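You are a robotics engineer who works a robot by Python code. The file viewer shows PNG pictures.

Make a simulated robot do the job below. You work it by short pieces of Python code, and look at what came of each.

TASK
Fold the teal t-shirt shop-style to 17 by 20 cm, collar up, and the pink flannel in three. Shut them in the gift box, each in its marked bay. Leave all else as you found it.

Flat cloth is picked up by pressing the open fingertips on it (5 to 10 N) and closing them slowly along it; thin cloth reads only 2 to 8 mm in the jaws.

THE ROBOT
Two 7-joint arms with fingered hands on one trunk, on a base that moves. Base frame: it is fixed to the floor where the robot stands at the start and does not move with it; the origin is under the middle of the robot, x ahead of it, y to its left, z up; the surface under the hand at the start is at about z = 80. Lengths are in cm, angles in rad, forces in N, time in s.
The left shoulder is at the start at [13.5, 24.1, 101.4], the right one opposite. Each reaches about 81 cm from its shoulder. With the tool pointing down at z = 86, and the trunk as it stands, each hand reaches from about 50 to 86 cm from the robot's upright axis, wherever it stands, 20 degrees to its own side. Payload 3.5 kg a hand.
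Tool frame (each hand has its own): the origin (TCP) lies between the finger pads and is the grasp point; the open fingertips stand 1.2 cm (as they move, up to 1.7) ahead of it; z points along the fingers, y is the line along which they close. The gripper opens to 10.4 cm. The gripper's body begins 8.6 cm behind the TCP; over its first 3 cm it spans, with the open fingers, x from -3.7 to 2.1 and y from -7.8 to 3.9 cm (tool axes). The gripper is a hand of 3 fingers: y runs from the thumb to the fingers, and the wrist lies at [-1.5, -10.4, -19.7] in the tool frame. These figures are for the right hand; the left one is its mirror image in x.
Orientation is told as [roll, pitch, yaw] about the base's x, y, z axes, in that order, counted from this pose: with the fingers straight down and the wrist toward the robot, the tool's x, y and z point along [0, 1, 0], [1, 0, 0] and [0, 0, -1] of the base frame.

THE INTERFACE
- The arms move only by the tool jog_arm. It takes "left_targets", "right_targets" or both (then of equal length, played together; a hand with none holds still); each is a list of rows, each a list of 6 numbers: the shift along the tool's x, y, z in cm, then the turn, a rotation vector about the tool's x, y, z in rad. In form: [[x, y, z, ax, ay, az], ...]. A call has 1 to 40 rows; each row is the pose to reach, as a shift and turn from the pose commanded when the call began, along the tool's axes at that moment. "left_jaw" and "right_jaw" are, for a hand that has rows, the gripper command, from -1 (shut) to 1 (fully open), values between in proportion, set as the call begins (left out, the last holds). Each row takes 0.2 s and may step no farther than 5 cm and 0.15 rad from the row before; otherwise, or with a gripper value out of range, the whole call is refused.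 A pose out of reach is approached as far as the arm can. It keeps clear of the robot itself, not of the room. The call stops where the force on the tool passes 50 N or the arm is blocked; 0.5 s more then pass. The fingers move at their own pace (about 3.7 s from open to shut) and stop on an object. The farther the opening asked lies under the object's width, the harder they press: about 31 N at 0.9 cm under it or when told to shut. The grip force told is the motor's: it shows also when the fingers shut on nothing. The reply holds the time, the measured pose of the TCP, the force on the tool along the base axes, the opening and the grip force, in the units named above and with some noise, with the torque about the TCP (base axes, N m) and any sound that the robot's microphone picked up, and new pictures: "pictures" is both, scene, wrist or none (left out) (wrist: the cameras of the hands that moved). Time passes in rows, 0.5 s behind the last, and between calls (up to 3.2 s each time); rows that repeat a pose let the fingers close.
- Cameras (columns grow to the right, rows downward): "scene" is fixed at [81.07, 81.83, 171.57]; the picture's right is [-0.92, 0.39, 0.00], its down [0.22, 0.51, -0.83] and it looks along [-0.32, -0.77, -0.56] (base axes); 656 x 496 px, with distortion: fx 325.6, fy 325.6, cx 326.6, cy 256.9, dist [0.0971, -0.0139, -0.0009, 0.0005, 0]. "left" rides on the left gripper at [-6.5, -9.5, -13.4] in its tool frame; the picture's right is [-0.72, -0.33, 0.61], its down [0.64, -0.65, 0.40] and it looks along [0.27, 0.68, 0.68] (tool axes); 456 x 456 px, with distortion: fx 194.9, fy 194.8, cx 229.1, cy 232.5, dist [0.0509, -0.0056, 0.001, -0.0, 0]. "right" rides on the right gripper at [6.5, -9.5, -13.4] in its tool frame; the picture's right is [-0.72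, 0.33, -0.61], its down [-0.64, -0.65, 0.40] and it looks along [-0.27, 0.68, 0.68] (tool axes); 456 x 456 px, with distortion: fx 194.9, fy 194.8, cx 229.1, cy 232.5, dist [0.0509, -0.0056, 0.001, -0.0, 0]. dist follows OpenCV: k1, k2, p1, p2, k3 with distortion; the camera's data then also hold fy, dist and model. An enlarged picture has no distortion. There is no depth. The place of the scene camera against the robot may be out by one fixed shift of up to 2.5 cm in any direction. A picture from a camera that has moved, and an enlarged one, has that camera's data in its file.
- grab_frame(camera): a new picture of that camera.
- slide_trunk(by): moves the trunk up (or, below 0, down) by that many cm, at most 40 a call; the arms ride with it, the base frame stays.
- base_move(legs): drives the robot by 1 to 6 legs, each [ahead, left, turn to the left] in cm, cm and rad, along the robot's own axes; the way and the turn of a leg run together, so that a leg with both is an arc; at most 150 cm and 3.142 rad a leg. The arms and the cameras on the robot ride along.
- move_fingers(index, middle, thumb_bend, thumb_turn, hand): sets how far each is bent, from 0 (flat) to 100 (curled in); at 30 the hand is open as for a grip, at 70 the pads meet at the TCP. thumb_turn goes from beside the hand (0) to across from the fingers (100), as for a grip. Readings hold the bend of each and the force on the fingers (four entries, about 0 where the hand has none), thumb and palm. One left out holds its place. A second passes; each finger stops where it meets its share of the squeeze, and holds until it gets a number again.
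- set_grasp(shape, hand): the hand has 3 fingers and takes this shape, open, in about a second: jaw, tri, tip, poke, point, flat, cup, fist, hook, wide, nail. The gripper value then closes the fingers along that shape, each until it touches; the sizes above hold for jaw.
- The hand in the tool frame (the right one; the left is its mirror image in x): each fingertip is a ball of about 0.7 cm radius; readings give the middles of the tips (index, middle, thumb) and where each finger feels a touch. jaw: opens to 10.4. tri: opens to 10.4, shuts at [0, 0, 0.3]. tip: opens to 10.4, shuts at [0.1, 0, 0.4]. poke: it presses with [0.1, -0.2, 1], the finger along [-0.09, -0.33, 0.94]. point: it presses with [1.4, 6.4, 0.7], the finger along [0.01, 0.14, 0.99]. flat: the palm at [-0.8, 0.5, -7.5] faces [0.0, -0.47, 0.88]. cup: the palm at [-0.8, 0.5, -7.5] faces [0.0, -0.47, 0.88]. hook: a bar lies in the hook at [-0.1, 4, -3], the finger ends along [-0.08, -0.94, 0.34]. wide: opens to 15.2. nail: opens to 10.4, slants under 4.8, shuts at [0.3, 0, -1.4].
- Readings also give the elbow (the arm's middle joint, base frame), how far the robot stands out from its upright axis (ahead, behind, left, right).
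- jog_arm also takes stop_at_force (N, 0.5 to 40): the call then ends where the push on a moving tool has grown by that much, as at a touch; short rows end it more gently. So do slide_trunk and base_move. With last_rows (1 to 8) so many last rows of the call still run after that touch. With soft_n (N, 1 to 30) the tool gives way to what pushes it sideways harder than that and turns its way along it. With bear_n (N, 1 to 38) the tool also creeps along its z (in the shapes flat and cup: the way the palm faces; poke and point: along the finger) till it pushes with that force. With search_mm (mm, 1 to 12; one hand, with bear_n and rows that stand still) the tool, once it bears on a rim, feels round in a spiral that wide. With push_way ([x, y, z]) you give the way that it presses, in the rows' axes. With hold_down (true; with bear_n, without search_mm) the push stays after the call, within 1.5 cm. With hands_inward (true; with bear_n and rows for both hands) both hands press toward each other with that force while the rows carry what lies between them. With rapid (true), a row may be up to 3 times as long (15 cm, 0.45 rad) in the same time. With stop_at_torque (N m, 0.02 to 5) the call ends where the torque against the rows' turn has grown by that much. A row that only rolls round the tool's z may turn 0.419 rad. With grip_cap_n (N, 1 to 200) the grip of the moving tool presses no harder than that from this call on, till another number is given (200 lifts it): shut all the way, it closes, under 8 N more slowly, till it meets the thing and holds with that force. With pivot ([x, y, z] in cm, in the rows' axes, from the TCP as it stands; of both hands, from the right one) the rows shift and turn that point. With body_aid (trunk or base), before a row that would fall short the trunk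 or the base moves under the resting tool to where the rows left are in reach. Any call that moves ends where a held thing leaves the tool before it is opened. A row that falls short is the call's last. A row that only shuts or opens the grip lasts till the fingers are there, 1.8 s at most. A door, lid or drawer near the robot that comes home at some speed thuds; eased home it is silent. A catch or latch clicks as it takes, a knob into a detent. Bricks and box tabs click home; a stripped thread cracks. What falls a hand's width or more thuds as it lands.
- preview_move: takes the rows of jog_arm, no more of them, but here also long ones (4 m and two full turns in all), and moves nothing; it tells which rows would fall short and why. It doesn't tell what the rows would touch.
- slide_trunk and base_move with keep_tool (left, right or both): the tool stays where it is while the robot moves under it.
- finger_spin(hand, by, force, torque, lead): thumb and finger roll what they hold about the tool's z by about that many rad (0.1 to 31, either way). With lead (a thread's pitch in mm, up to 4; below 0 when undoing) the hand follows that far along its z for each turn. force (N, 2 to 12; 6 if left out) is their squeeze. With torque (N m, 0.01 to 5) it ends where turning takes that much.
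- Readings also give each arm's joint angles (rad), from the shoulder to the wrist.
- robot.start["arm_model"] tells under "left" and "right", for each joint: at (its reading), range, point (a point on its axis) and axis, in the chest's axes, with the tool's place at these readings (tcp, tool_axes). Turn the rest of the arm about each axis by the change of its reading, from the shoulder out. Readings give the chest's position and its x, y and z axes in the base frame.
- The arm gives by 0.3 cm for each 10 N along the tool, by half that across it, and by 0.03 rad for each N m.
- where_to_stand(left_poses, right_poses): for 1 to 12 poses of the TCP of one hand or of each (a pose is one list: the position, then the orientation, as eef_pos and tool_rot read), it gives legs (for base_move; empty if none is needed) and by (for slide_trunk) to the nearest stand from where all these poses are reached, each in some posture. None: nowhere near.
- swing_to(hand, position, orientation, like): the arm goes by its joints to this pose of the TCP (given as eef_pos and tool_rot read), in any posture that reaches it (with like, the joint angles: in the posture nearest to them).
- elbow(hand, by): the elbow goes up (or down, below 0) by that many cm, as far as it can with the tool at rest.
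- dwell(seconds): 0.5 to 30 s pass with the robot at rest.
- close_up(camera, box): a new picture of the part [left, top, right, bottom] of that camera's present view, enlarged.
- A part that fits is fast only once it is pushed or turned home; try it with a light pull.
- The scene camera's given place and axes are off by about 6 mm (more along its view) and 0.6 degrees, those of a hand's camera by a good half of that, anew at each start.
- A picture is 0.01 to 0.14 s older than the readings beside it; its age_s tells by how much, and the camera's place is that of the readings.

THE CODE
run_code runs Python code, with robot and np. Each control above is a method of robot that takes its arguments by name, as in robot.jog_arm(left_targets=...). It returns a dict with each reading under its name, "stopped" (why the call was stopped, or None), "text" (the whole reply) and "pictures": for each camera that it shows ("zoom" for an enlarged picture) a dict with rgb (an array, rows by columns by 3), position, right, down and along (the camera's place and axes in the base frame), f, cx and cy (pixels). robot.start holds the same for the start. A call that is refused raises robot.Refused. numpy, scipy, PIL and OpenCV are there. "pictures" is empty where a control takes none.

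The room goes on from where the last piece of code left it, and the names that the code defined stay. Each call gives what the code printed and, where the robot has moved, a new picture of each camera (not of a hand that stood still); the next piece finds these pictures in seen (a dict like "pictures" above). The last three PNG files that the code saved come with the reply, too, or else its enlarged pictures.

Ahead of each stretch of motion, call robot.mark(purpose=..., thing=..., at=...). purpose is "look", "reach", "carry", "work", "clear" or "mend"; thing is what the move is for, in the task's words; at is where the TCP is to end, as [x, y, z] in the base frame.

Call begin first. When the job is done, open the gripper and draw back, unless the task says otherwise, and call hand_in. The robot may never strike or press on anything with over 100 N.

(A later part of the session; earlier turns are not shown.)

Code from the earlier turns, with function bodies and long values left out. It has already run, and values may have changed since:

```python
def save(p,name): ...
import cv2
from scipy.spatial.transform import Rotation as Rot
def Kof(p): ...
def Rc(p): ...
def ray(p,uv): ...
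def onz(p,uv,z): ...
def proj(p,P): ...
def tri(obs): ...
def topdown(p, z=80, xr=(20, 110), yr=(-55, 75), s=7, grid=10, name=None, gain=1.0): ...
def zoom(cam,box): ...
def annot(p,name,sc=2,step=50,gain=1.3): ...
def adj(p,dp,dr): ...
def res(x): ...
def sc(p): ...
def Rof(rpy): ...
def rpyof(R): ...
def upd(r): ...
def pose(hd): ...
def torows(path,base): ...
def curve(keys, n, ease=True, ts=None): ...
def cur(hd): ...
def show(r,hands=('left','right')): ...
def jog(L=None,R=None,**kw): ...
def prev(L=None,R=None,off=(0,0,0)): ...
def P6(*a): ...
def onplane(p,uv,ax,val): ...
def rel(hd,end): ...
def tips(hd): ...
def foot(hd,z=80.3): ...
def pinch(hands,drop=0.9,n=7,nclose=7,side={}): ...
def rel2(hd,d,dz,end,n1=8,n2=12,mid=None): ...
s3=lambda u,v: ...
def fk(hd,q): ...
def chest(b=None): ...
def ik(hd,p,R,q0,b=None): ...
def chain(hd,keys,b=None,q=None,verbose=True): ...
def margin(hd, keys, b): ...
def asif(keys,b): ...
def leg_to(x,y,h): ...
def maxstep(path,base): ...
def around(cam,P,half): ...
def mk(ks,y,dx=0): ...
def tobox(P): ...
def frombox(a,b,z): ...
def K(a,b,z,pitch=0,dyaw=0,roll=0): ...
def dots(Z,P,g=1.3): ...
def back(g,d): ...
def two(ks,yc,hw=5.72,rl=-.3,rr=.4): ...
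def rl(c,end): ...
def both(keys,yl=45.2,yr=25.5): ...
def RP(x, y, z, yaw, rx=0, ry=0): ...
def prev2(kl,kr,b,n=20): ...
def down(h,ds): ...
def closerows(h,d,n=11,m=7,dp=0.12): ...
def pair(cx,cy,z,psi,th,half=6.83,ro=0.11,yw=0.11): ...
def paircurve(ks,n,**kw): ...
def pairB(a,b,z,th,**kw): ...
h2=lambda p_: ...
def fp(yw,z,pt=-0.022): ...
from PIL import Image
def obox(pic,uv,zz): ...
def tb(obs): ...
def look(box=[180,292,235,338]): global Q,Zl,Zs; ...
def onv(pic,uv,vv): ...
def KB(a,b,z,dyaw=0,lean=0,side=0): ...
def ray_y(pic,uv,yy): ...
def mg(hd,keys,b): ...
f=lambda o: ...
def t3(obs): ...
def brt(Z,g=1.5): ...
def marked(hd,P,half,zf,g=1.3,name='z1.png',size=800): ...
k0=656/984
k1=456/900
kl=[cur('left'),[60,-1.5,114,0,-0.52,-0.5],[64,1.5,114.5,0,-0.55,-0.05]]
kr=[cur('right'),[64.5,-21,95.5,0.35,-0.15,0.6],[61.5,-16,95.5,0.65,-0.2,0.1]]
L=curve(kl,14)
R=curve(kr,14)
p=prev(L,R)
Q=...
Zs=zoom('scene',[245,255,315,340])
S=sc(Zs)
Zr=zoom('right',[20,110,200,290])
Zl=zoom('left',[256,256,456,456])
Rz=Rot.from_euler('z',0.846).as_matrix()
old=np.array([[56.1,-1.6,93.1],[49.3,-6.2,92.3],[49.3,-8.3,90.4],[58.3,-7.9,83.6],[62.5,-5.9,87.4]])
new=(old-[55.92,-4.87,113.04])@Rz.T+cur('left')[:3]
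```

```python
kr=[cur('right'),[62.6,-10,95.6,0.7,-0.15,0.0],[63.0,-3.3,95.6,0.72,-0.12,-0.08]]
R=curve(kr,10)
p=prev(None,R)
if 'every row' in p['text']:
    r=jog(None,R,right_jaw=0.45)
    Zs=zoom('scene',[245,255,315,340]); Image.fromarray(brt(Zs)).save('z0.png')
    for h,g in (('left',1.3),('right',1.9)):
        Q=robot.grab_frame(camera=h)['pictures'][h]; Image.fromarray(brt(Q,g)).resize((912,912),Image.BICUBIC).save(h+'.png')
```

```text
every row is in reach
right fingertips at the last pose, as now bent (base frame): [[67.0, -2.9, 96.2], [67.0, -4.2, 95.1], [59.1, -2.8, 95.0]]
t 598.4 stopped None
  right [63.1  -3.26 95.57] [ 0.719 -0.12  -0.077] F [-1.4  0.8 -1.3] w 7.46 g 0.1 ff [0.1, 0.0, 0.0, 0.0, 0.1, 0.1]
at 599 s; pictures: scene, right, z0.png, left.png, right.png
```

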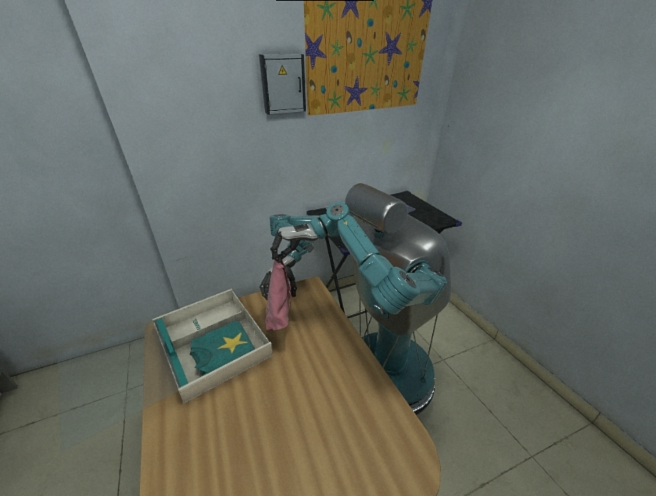

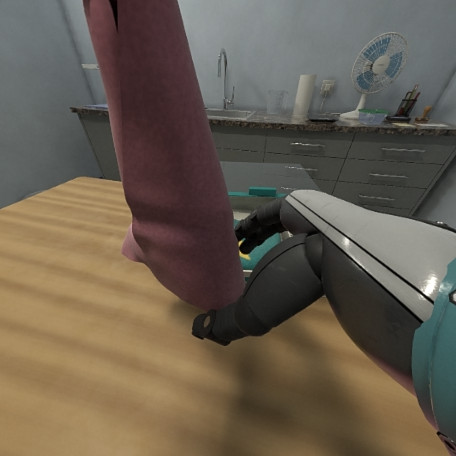

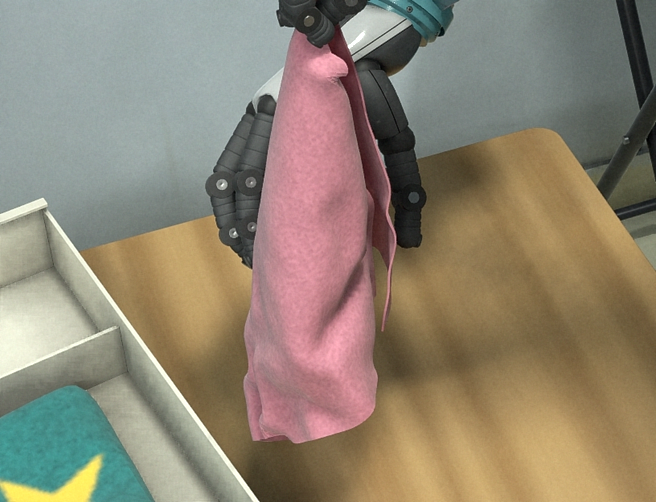

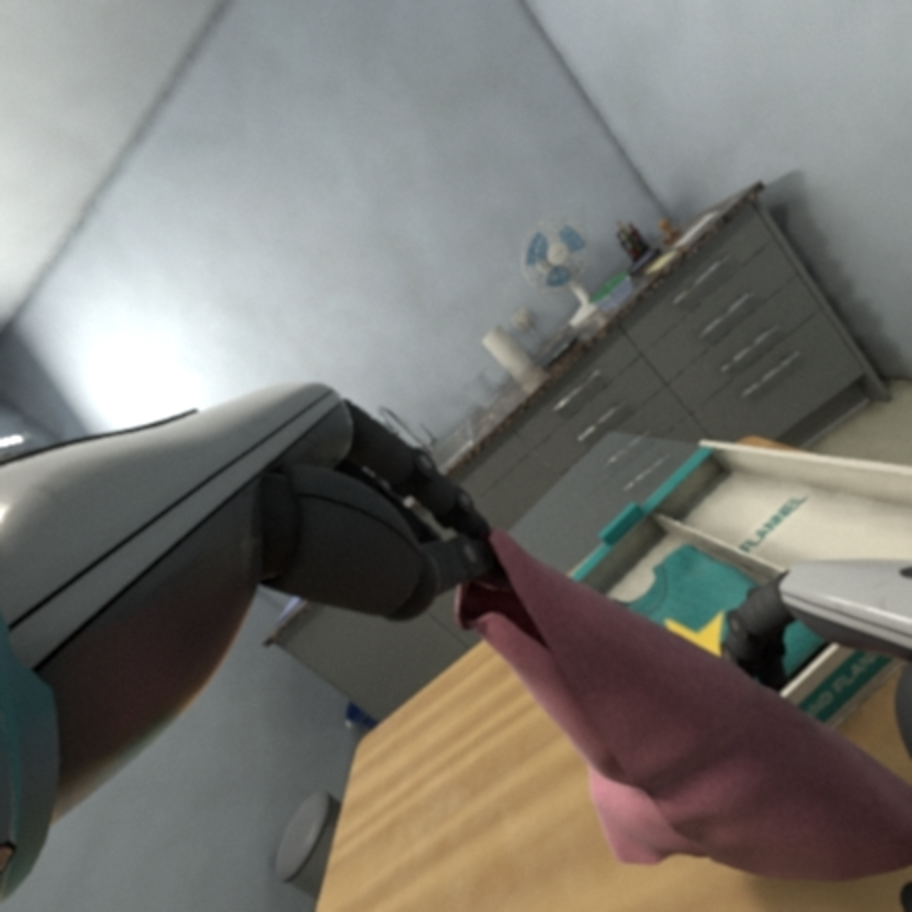

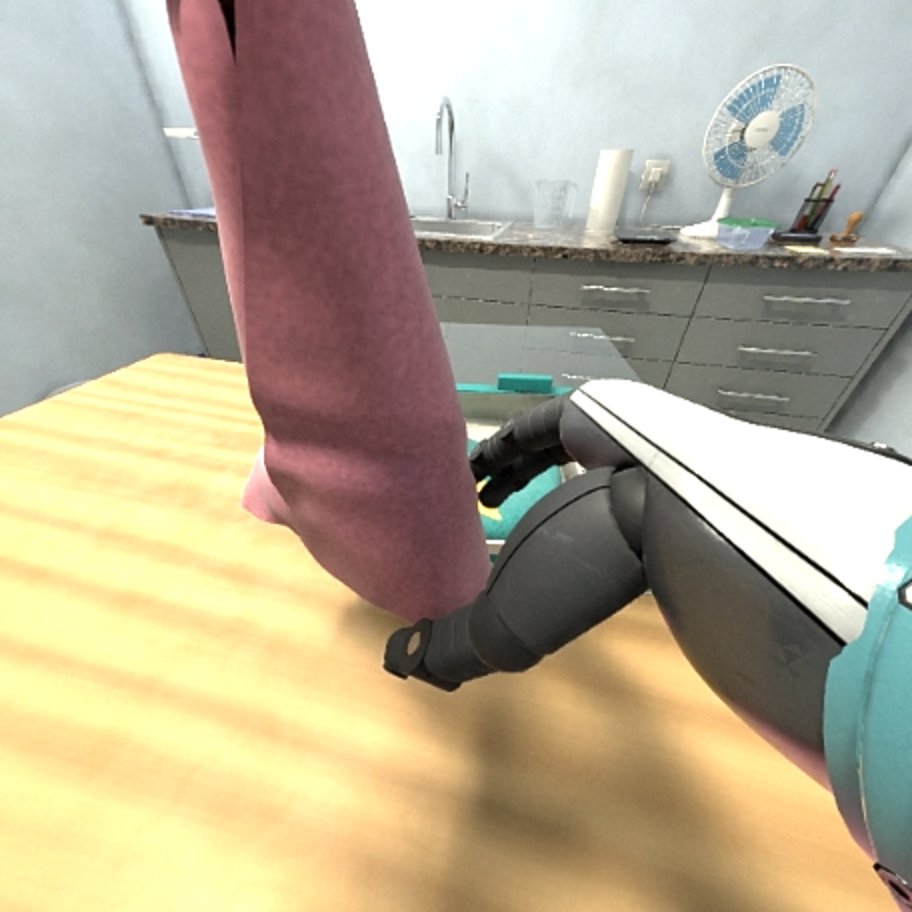

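```python
Zr=zoom('right',[160,210,290,350]); Image.fromarray(brt(Zr,2.0)).resize((900,900),Image.BICUBIC).save('z2.png')
Zs=zoom('scene',[258,268,304,312]); Image.fromarray(brt(Zs,1.6)).save('z0.png')
```

```text
at 599 s; pictures: z2.png, z0.png
```

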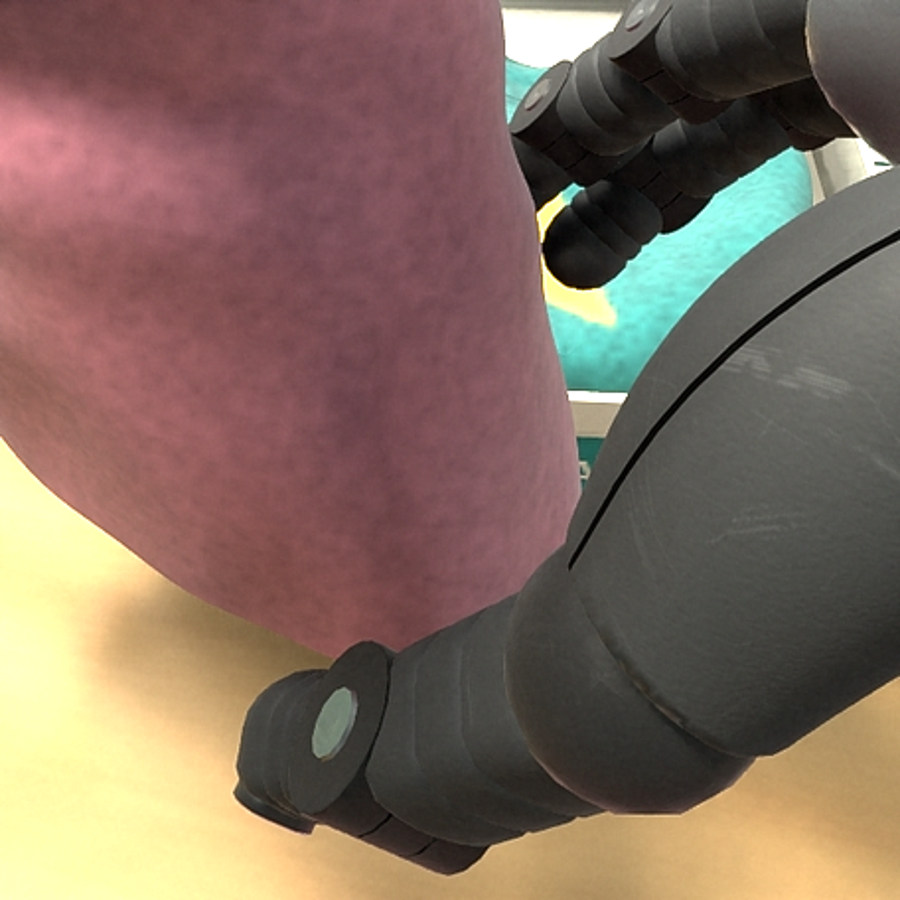

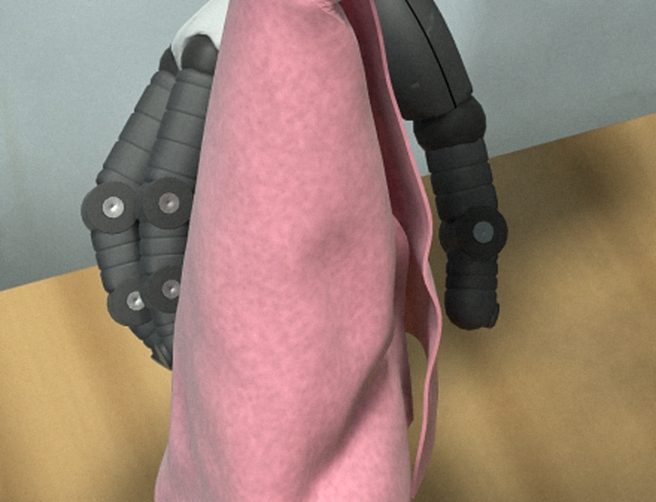

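```python
c=cur('right')
r=jog(None,curve([c,c+[-0.5,-0.3,0,0,0,0]],13,ease=False),right_jaw=-1); print(r['right_fingertips'])
Zr=zoom('right',[130,190,290,360]); Image.fromarray(brt(Zr,2.0)).resize((800,800),Image.BICUBIC).save('z2.png')
Zs=zoom('scene',[245,255,315,340]); Image.fromarray(brt(Zs,1.6)).save('z0.png')
```

```text
t 605.0 stopped None
  right [62.55 -3.51 95.57] [ 0.719 -0.12  -0.077] F [-0.8  0.7 -1.1] w 0.0 g 31.2 ff [0.1, 0.0, 0.0, 0.0, 0.1, 0.0]
[[0.6, 0.05, 0.37], [-1.15, -0.04, 0.33], [-0.07, -0.89, 0.18]]
at 605 s; pictures: scene, right, z2.png, z0.png
```

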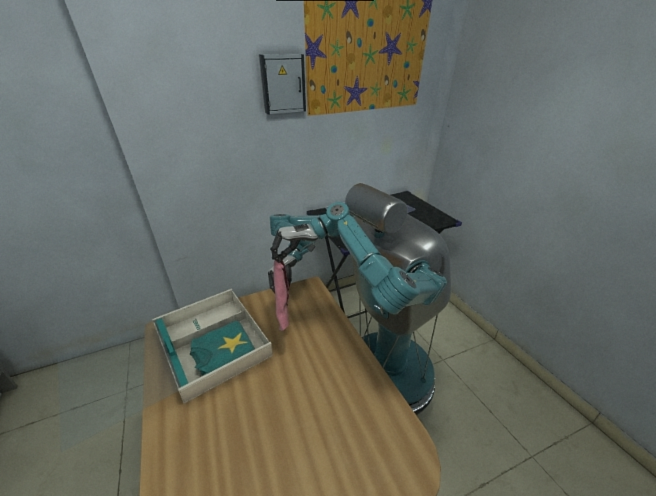

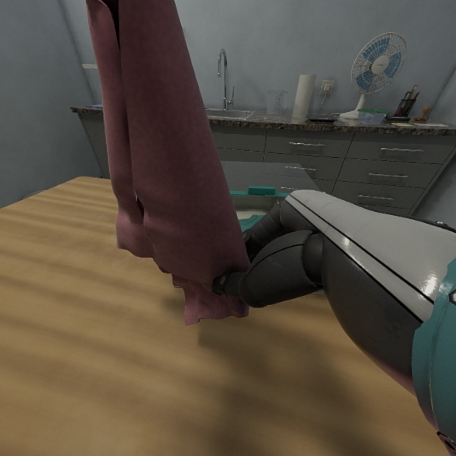

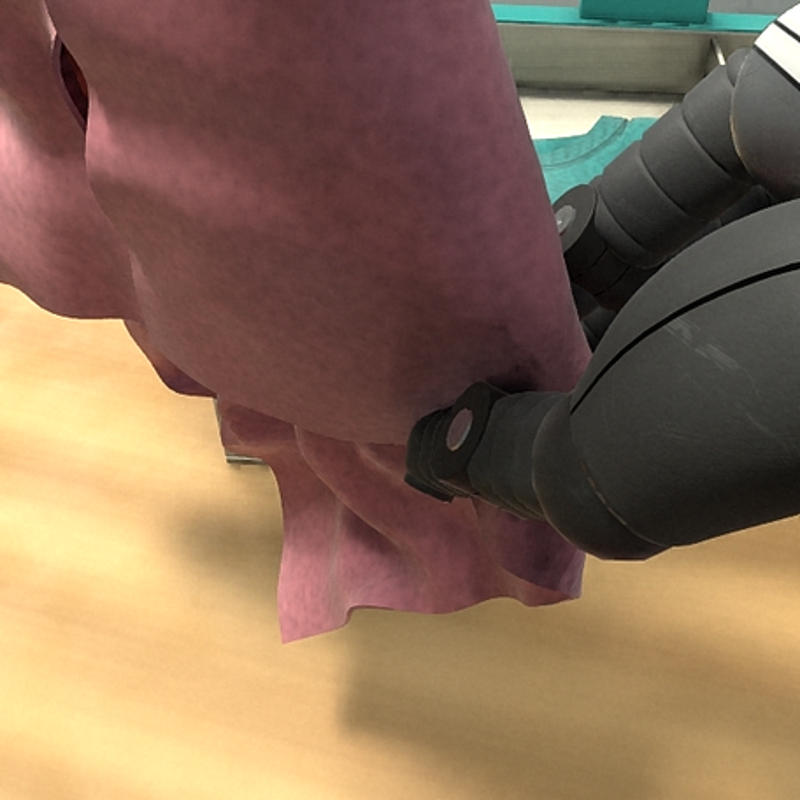

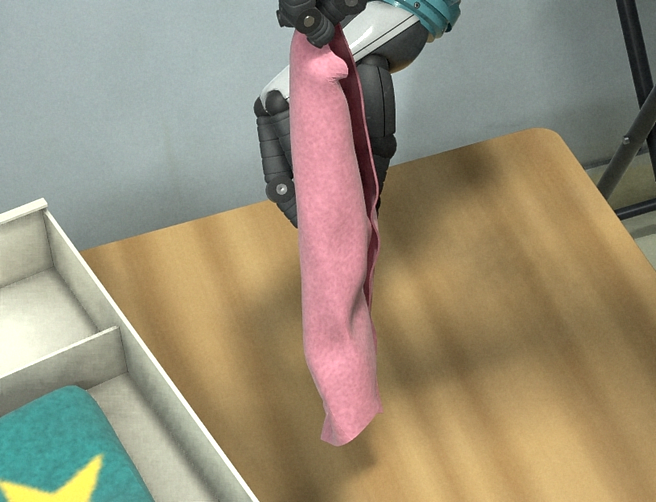

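```python
robot.mark(purpose='mend',thing='pink flannel',at=[66,-15,107])
cl,cr=cur('left'),cur('right'); d0=cr[:3]-cl[:3]
kl=[];kr=[]
from scipy.spatial.transform import Slerp
d1=np.array([3.5,-19,0.]); d1*=19.3/np.linalg.norm(d1)
for s_ in np.linspace(0,1,6):
    d=(1-s_)*d0+s_*d1; d*=((1-s_)*np.linalg.norm(d0)+s_*19.3-0.5*np.sin(np.pi*s_))/np.linalg.norm(d)
    pl_=cl[:3]+s_*(np.array([62,4.5,107.5])-cl[:3])
    kl.append(list(pl_)+list(cl[3:]+s_*(np.array([0,-0.4,-0.25])-cl[3:])))
    kr.append(list(pl_+d)+list(cr[3:]+s_*(np.array([0.0,-0.35,0.25])-cr[3:])))
ts=list(range(6))
L=curve(kl,16,ts=ts);R=curve(kr,16,ts=ts)
p=prev(L,R)
def views(box=[225,225,335,335]):
    global Zs
    Zs=zoom('scene',box); Image.fromarray(brt(Zs)).resize((984,753),Image.BICUBIC).save('z0.png')
    for h,g in (('left',1.3),('right',1.9)):
        Q=robot.grab_frame(camera=h)['pictures'][h]; globals()['Q'+h[0]]=Q; Image.fromarray(brt(Q,g)).resize((912,912),Image.BICUBIC).save(h+'.png')
if 'every row' in p['text']:
    r=jog(L,R); views()
```

```text
every row is in reach
left fingertips at the last pose, as now bent (base frame): [[62.5, 3.6, 107.3], [62.0, 5.7, 107.4], [61.5, 4.3, 107.1]]
right fingertips at the last pose, as now bent (base frame): [[65.5, -14.0, 107.2], [65.7, -15.7, 107.2], [64.8, -14.9, 107.0]]
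t 608.7 stopped None
  left [ 61.89   4.45 107.54] [ 0.    -0.395 -0.244] F [-0.2 -1.1 -0.1] w 0.0 g 31.2 ff [0.0, 0.0, 0.1, 0.1, 0.0, 0.0]
  right [ 65.47 -14.58 107.54] [ 0.002 -0.349  0.244] F [ 0.2  0.9 -0.6] w 0.0 g 31.0 ff [0.0, 0.0, 0.0, 0.0, 0.0, 0.0]
at 610 s; pictures: scene, right, left, z0.png, left.png, right.png
```

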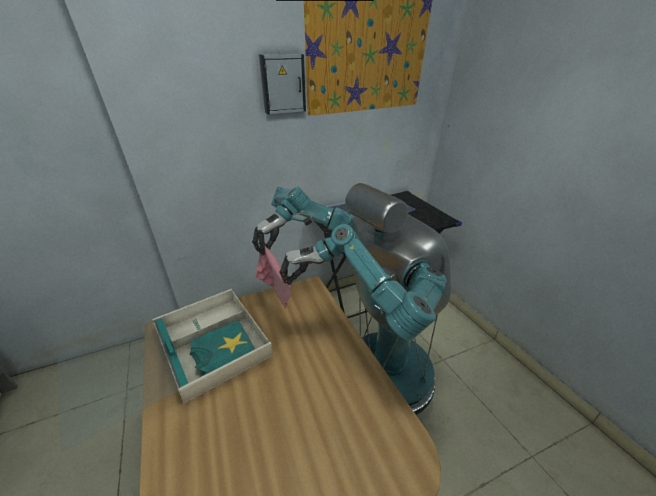

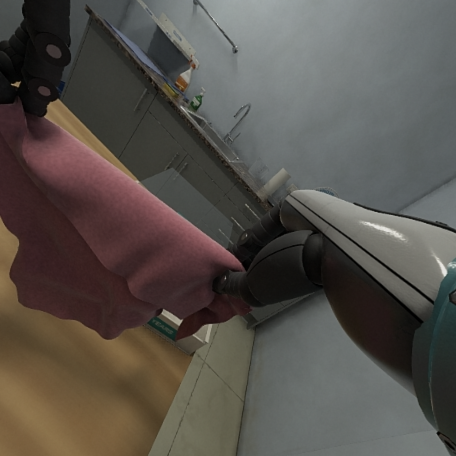

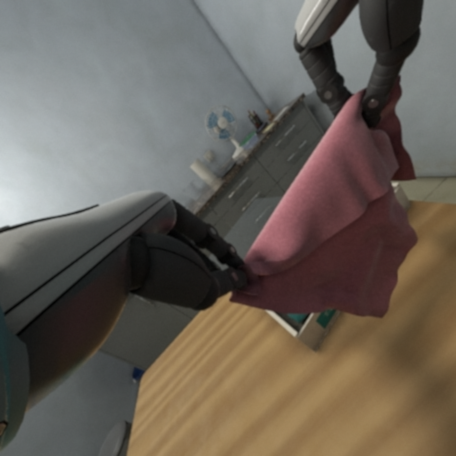

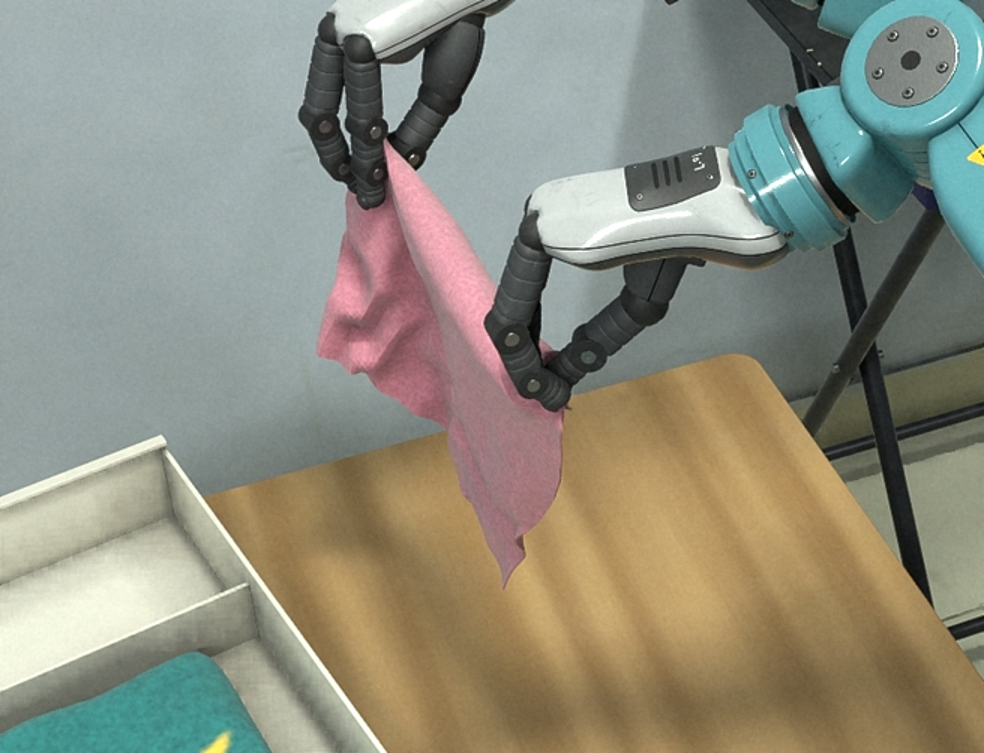

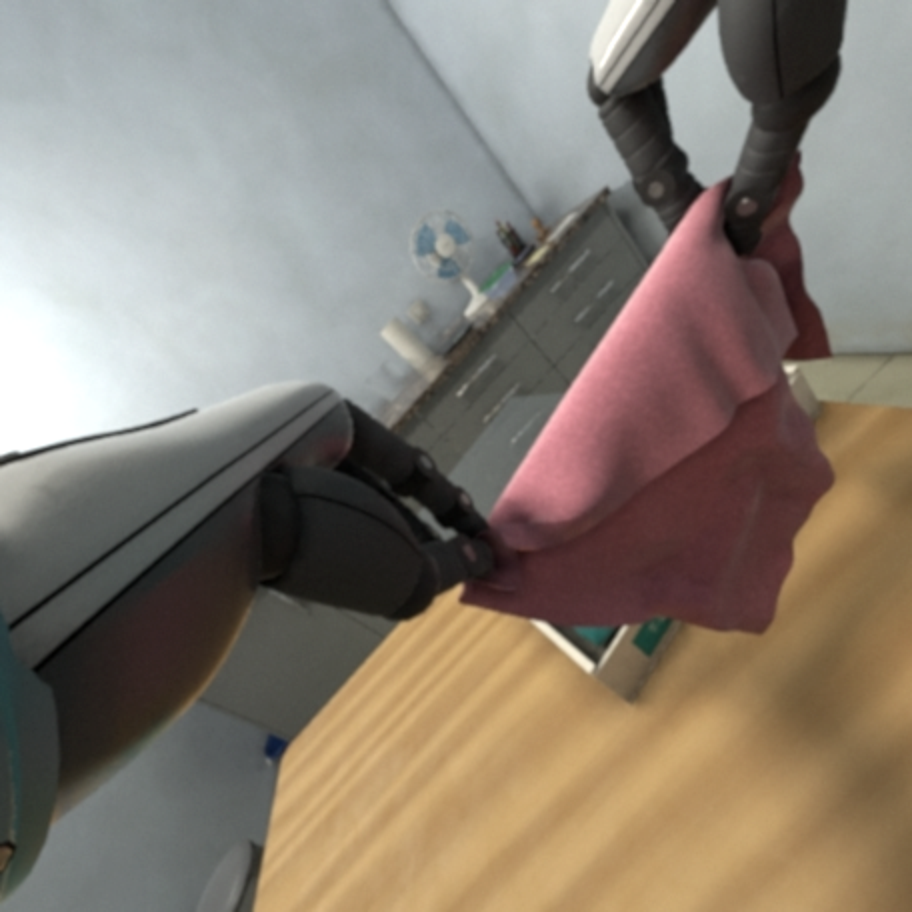

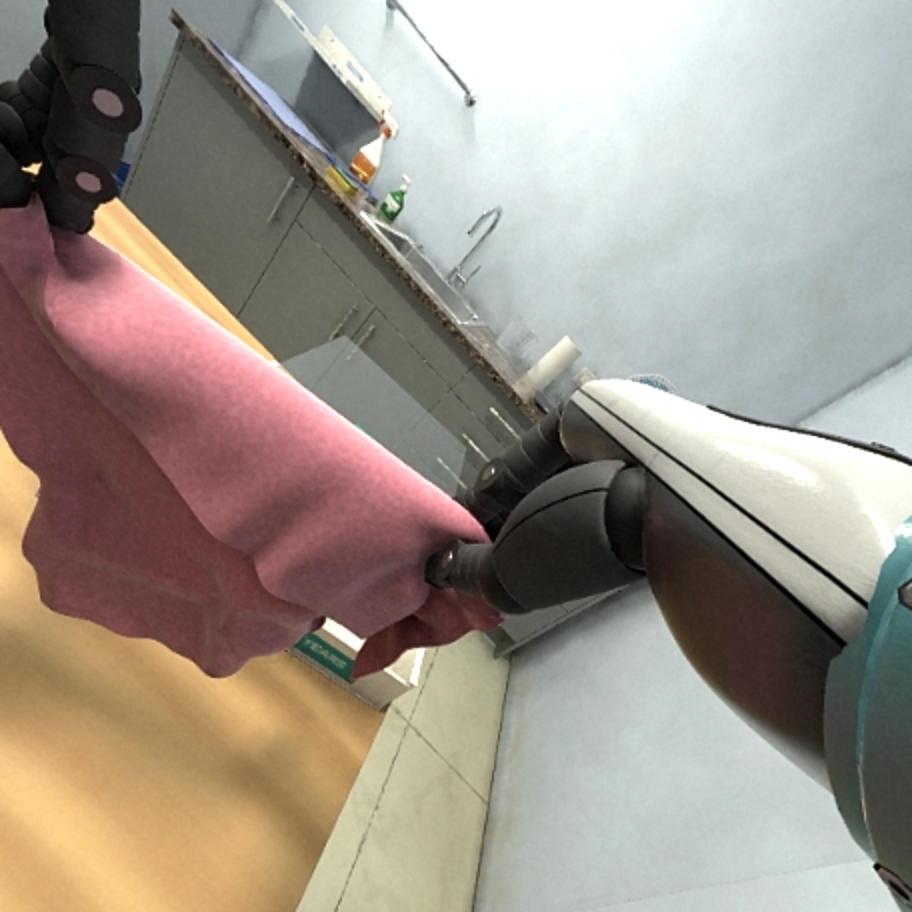

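```python
print('C3',t3([(sc(Zs),(505*656/984,588*656/984)),(Ql,(762/2,632/2))]), t3([(sc(Zs),(505*656/984,588*656/984)),(Qr,(45/2,605/2))]))
kl=[cur('left'),[64.5,1.5,102.8,0,-0.3,-0.45],[61,0.5,97.3,0,-0.2,-0.6],[55,0,90.5,0,-0.1,-0.8],[50,0,85.2,0,0.03,-0.98],[47.8,0,82.0,0,0.08,-1.0]]
kr=[cur('right'),[70,-16.9,102.8,0,-0.3,0.3],[67,-17.7,97.6,0,-0.25,0.35],[61,-18.2,91.3,0,-0.15,0.35],[55.5,-18.4,86.8,0,-0.05,0.35],[55.2,-17.6,84.8,0,0,0.35]]
ts=[0,5,9,14,18,21]
L=curve(kl,21,ts=ts,ease=False);R=curve(kr,21,ts=ts,ease=False)
print([round(float(np.linalg.norm(a[0]-b[0])),1) for a,b in zip(L,R)])
p=prev(L,R)
```

```text
C3 (array([62.9, -2.9, 88.3]), array([0.43, 0.43])) (array([62.9, -3.2, 88.2]), array([0.28, 0.28]))
[19.3, 19.3, 19.3, 19.3, 19.2, 19.2, 19.1, 19.1, 19.2, 19.2, 19.2, 19.1, 19.1, 19.2, 19.2, 19.1, 19.1, 19.3, 19.4, 19.4, 19.3]
right hand would fall short: row 18 (row 18: joint 4 at its end (1 is at the shoulder); short by 1.0 cm and 0.017 rad; another posture of the arm reaches the last pose; with body_aid the robot looks for a place from which the rows are in reach)
left fingertips at the last pose, as now bent (base frame): [[47.5, -0.9, 81.4], [48.7, 0.9, 82.0], [47.3, 0.4, 81.8]]
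right fingertips at the last pose, as now bent (base frame): [[55.2, -17.0, 84.4], [55.5, -18.7, 84.5], [54.4, -18.0, 84.5]]
at 611 s; pictures: scene
```

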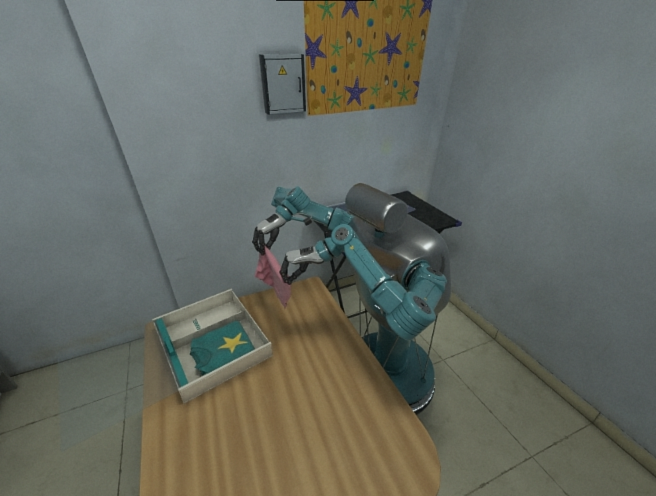

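```python
kl=[cur('left'),[64.5,2.5,102.6,0,-0.3,-0.45],[61,1.5,97.3,0,-0.2,-0.6],[55,0.5,90.5,0,-0.1,-0.8],[50,0,85.2,0,0.03,-0.98],[47.8,0,82.0,0,0.08,-1.0]]
kr=[cur('right'),[70,-15.9,102.6,0,-0.3,0.3],[67,-16.7,97.6,0,-0.2,0.35],[61.3,-17.6,91.3,0,-0.02,0.38],[56.3,-18.1,86.8,0,0.12,0.4],[56.2,-17.1,84.4,0,0.12,0.4]]
L=curve(kl,21,ts=ts,ease=False);R=curve(kr,21,ts=ts,ease=False)
print([round(float(np.linalg.norm(a[0]-b[0])),1) for a,b in zip(L,R)])
p=prev(L,R)
if 'every row' in p['text']:
    robot.mark(purpose='mend',thing='pink flannel',at=[47.8,0,82])
    r=jog(L,R); views([240,255,350,345])
    a=topdown(sc(Zs),80.3,(40,78),(-30,10),15,5,'t0.png',1.4); b=topdown(Ql,80.3,(40,78),(-30,10),15,5,'t0.png',1.2); c=topdown(Qr,80.3,(40,78),(-30,10),15,5,'t0.png',1.5)
    Image.fromarray(np.hstack([b,c])).save('td.png')
```

```text
[19.3, 19.3, 19.3, 19.3, 19.2, 19.2, 19.1, 19.2, 19.2, 19.2, 19.2, 19.2, 19.2, 19.2, 19.1, 19.1, 19.1, 19.2, 19.4, 19.4, 19.2]
every row is in reach
left fingertips at the last pose, as now bent (base frame): [[47.5, -0.9, 81.4], [48.7, 0.9, 82.0], [47.3, 0.4, 81.8]]
right fingertips at the last pose, as now bent (base frame): [[56.1, -16.5, 84.0], [56.5, -18.2, 84.1], [55.4, -17.6, 84.2]]
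t 615.9 stopped None
  left [47.8   0.08 82.01] [ 0.     0.075 -1.004] F [ 0.6 -0.7  0.6] w 0.0 g 31.2 ff [0.1, 0.0, 0.0, 0.0, 0.0, 0.1]
  right [ 56.26 -17.12  84.44] [0.    0.122 0.401] F [-0.6  1.3 -0.7] w 0.0 g 30.7 ff [0.0, 0.0, 0.0, 0.0, 0.0, 0.0]
at 616 s; pictures: scene, right, left, right.png, t0.png, td.png
```

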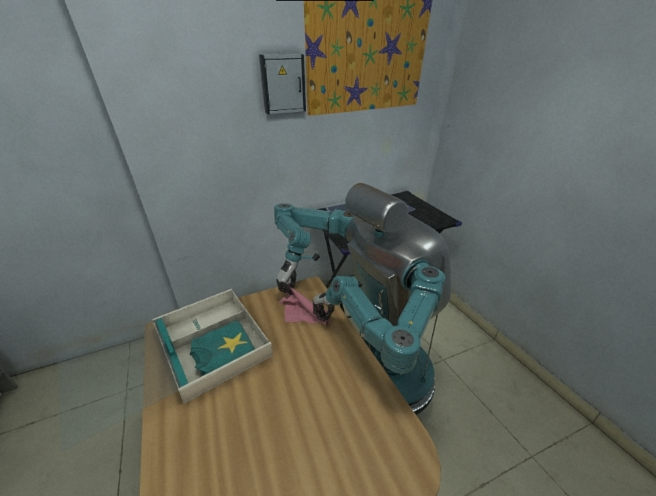

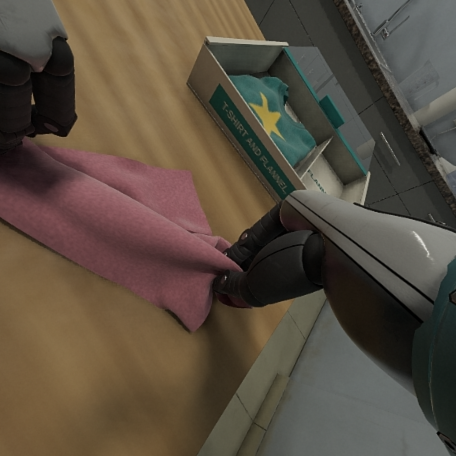

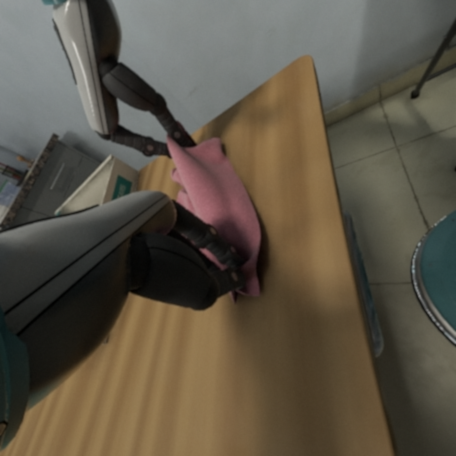

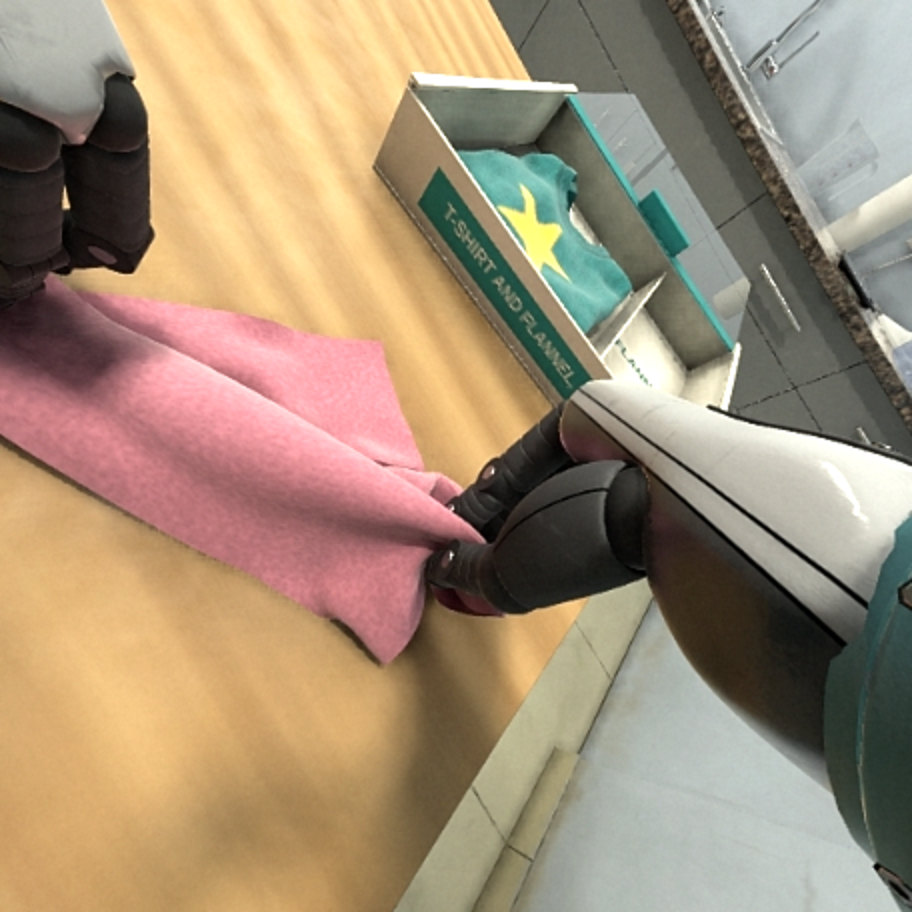

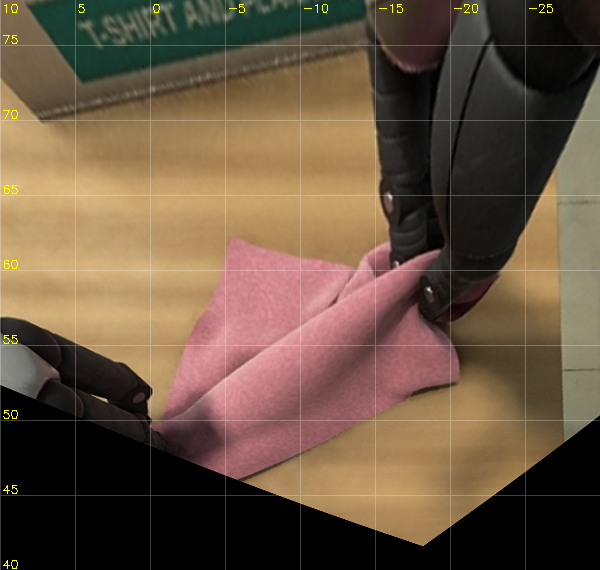

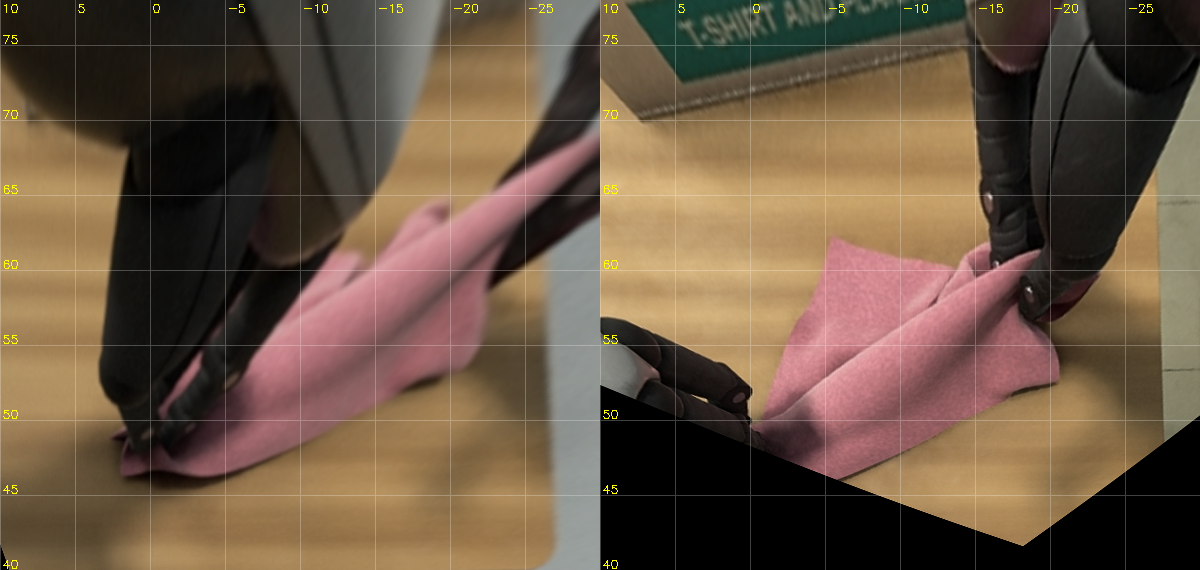

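```python
Zs=zoom('scene',[270,278,340,336]); Image.fromarray(brt(Zs)).resize((984,753),Image.BICUBIC).save('z0.png')
Zr=zoom('right',[0,110,270,350]); Image.fromarray(brt(Zr,1.8)).resize((912,912),Image.BICUBIC).save('z2.png')
Zl=zoom('left',[150,120,300,320]); Image.fromarray(brt(Zl,1.4)).resize((912,912),Image.BICUBIC).save('z1.png')
```

```text
at 616 s; pictures: z0.png, z2.png, z1.png
```

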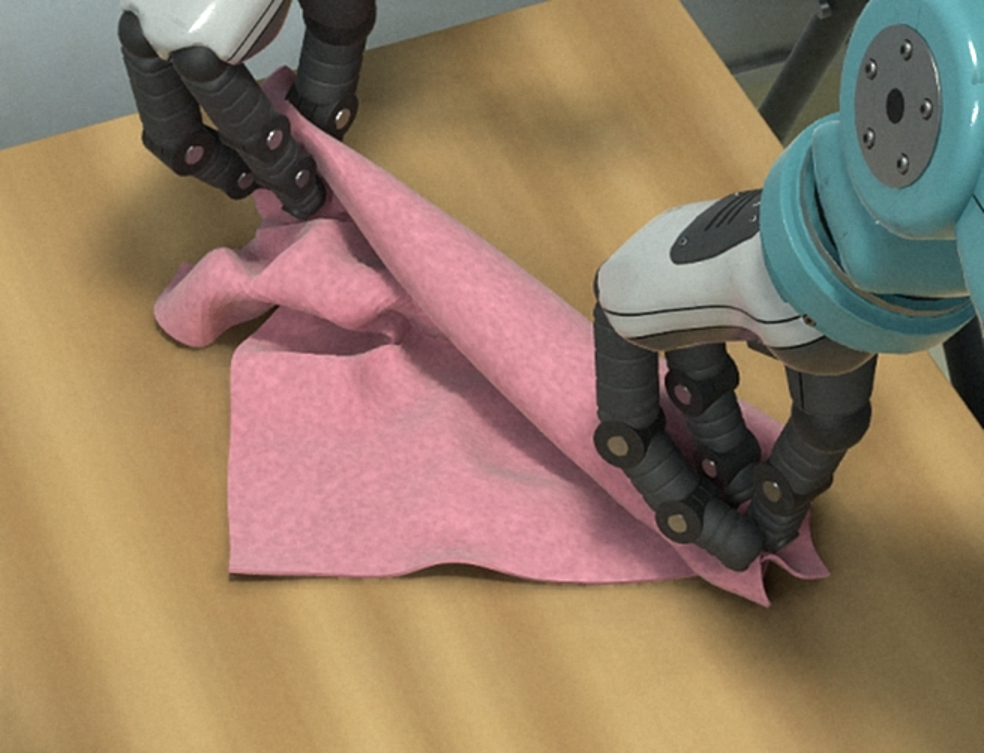

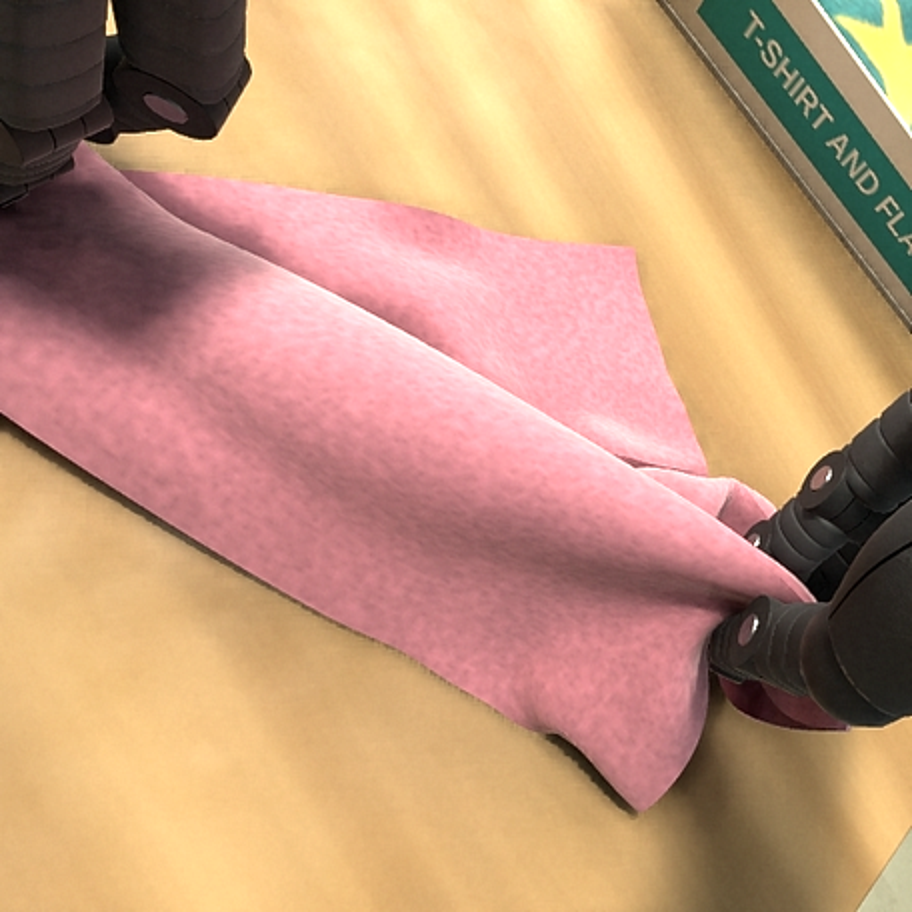

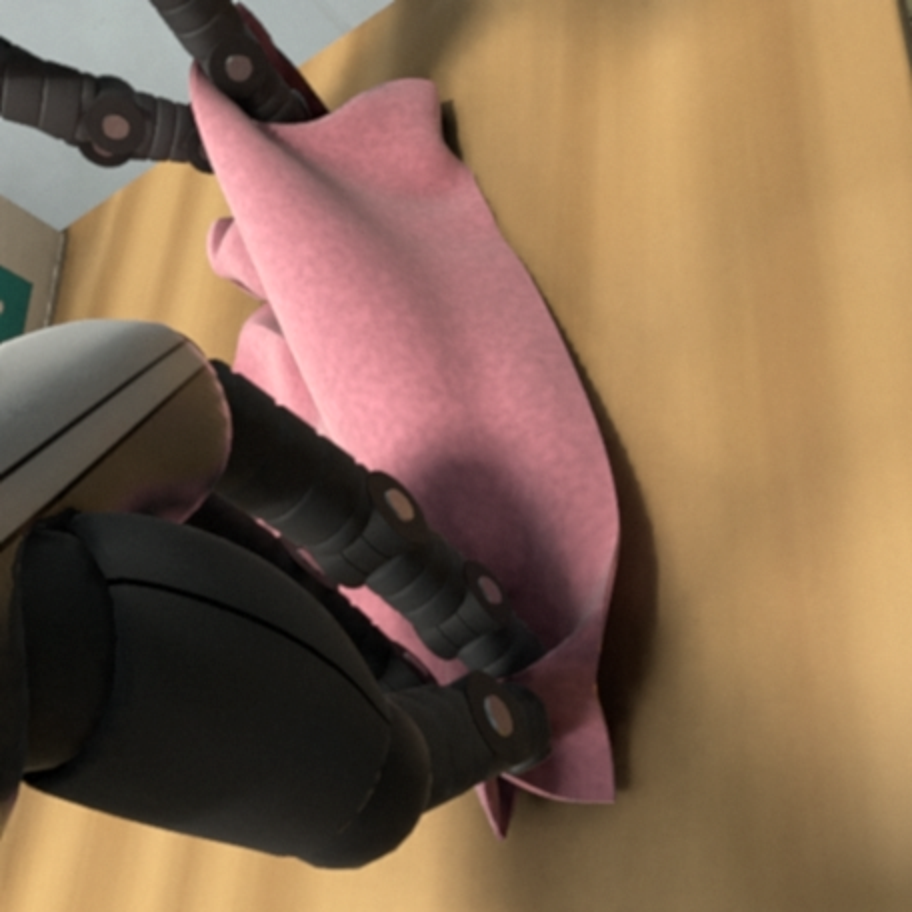

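```python
robot.mark(purpose='mend',thing='pink flannel',at=[60,-18,92])
c=cur('right')
R=curve([c,c+[0.3,-0.2,-0.4,0,0,0]],5,ease=False)+curve([c+[0.3,-0.2,-0.4,0,0,0],[57,-17.8,88.5,0,0.08,0.4],[59.5,-18,92.5,0,0.05,0.3]],7)
p=prev(None,R)
if 'every row' in p['text']:
    r=jog(None,R,right_jaw=-0.42)
    Zs=zoom('scene',[265,272,335,332]); Image.fromarray(brt(Zs)).resize((984,753),Image.BICUBIC).save('z0.png')
    Zr=around('right',[57,-13,80.5],130); Image.fromarray(brt(Zr,1.8)).resize((800,800),Image.BICUBIC).save('z2.png')
    topdown(Zr,80.4,(42,72),(-30,4),22,2,'t1.png',1.6);
```

```text
every row is in reach
right fingertips at the last pose, as now bent (base frame): [[59.4, -17.4, 92.1], [59.7, -19.1, 92.2], [58.7, -18.3, 92.2]]
t 618.7 stopped None
  right [ 59.49 -17.99  92.46] [0.002 0.054 0.3  ] F [-0.1  0.4 -0.5] w 3.18 g 0.0 ff [0.0, 0.0, 0.0, 0.0, 0.0, 0.0]
at 619 s; pictures: scene, right, z0.png, z2.png, t1.png
```

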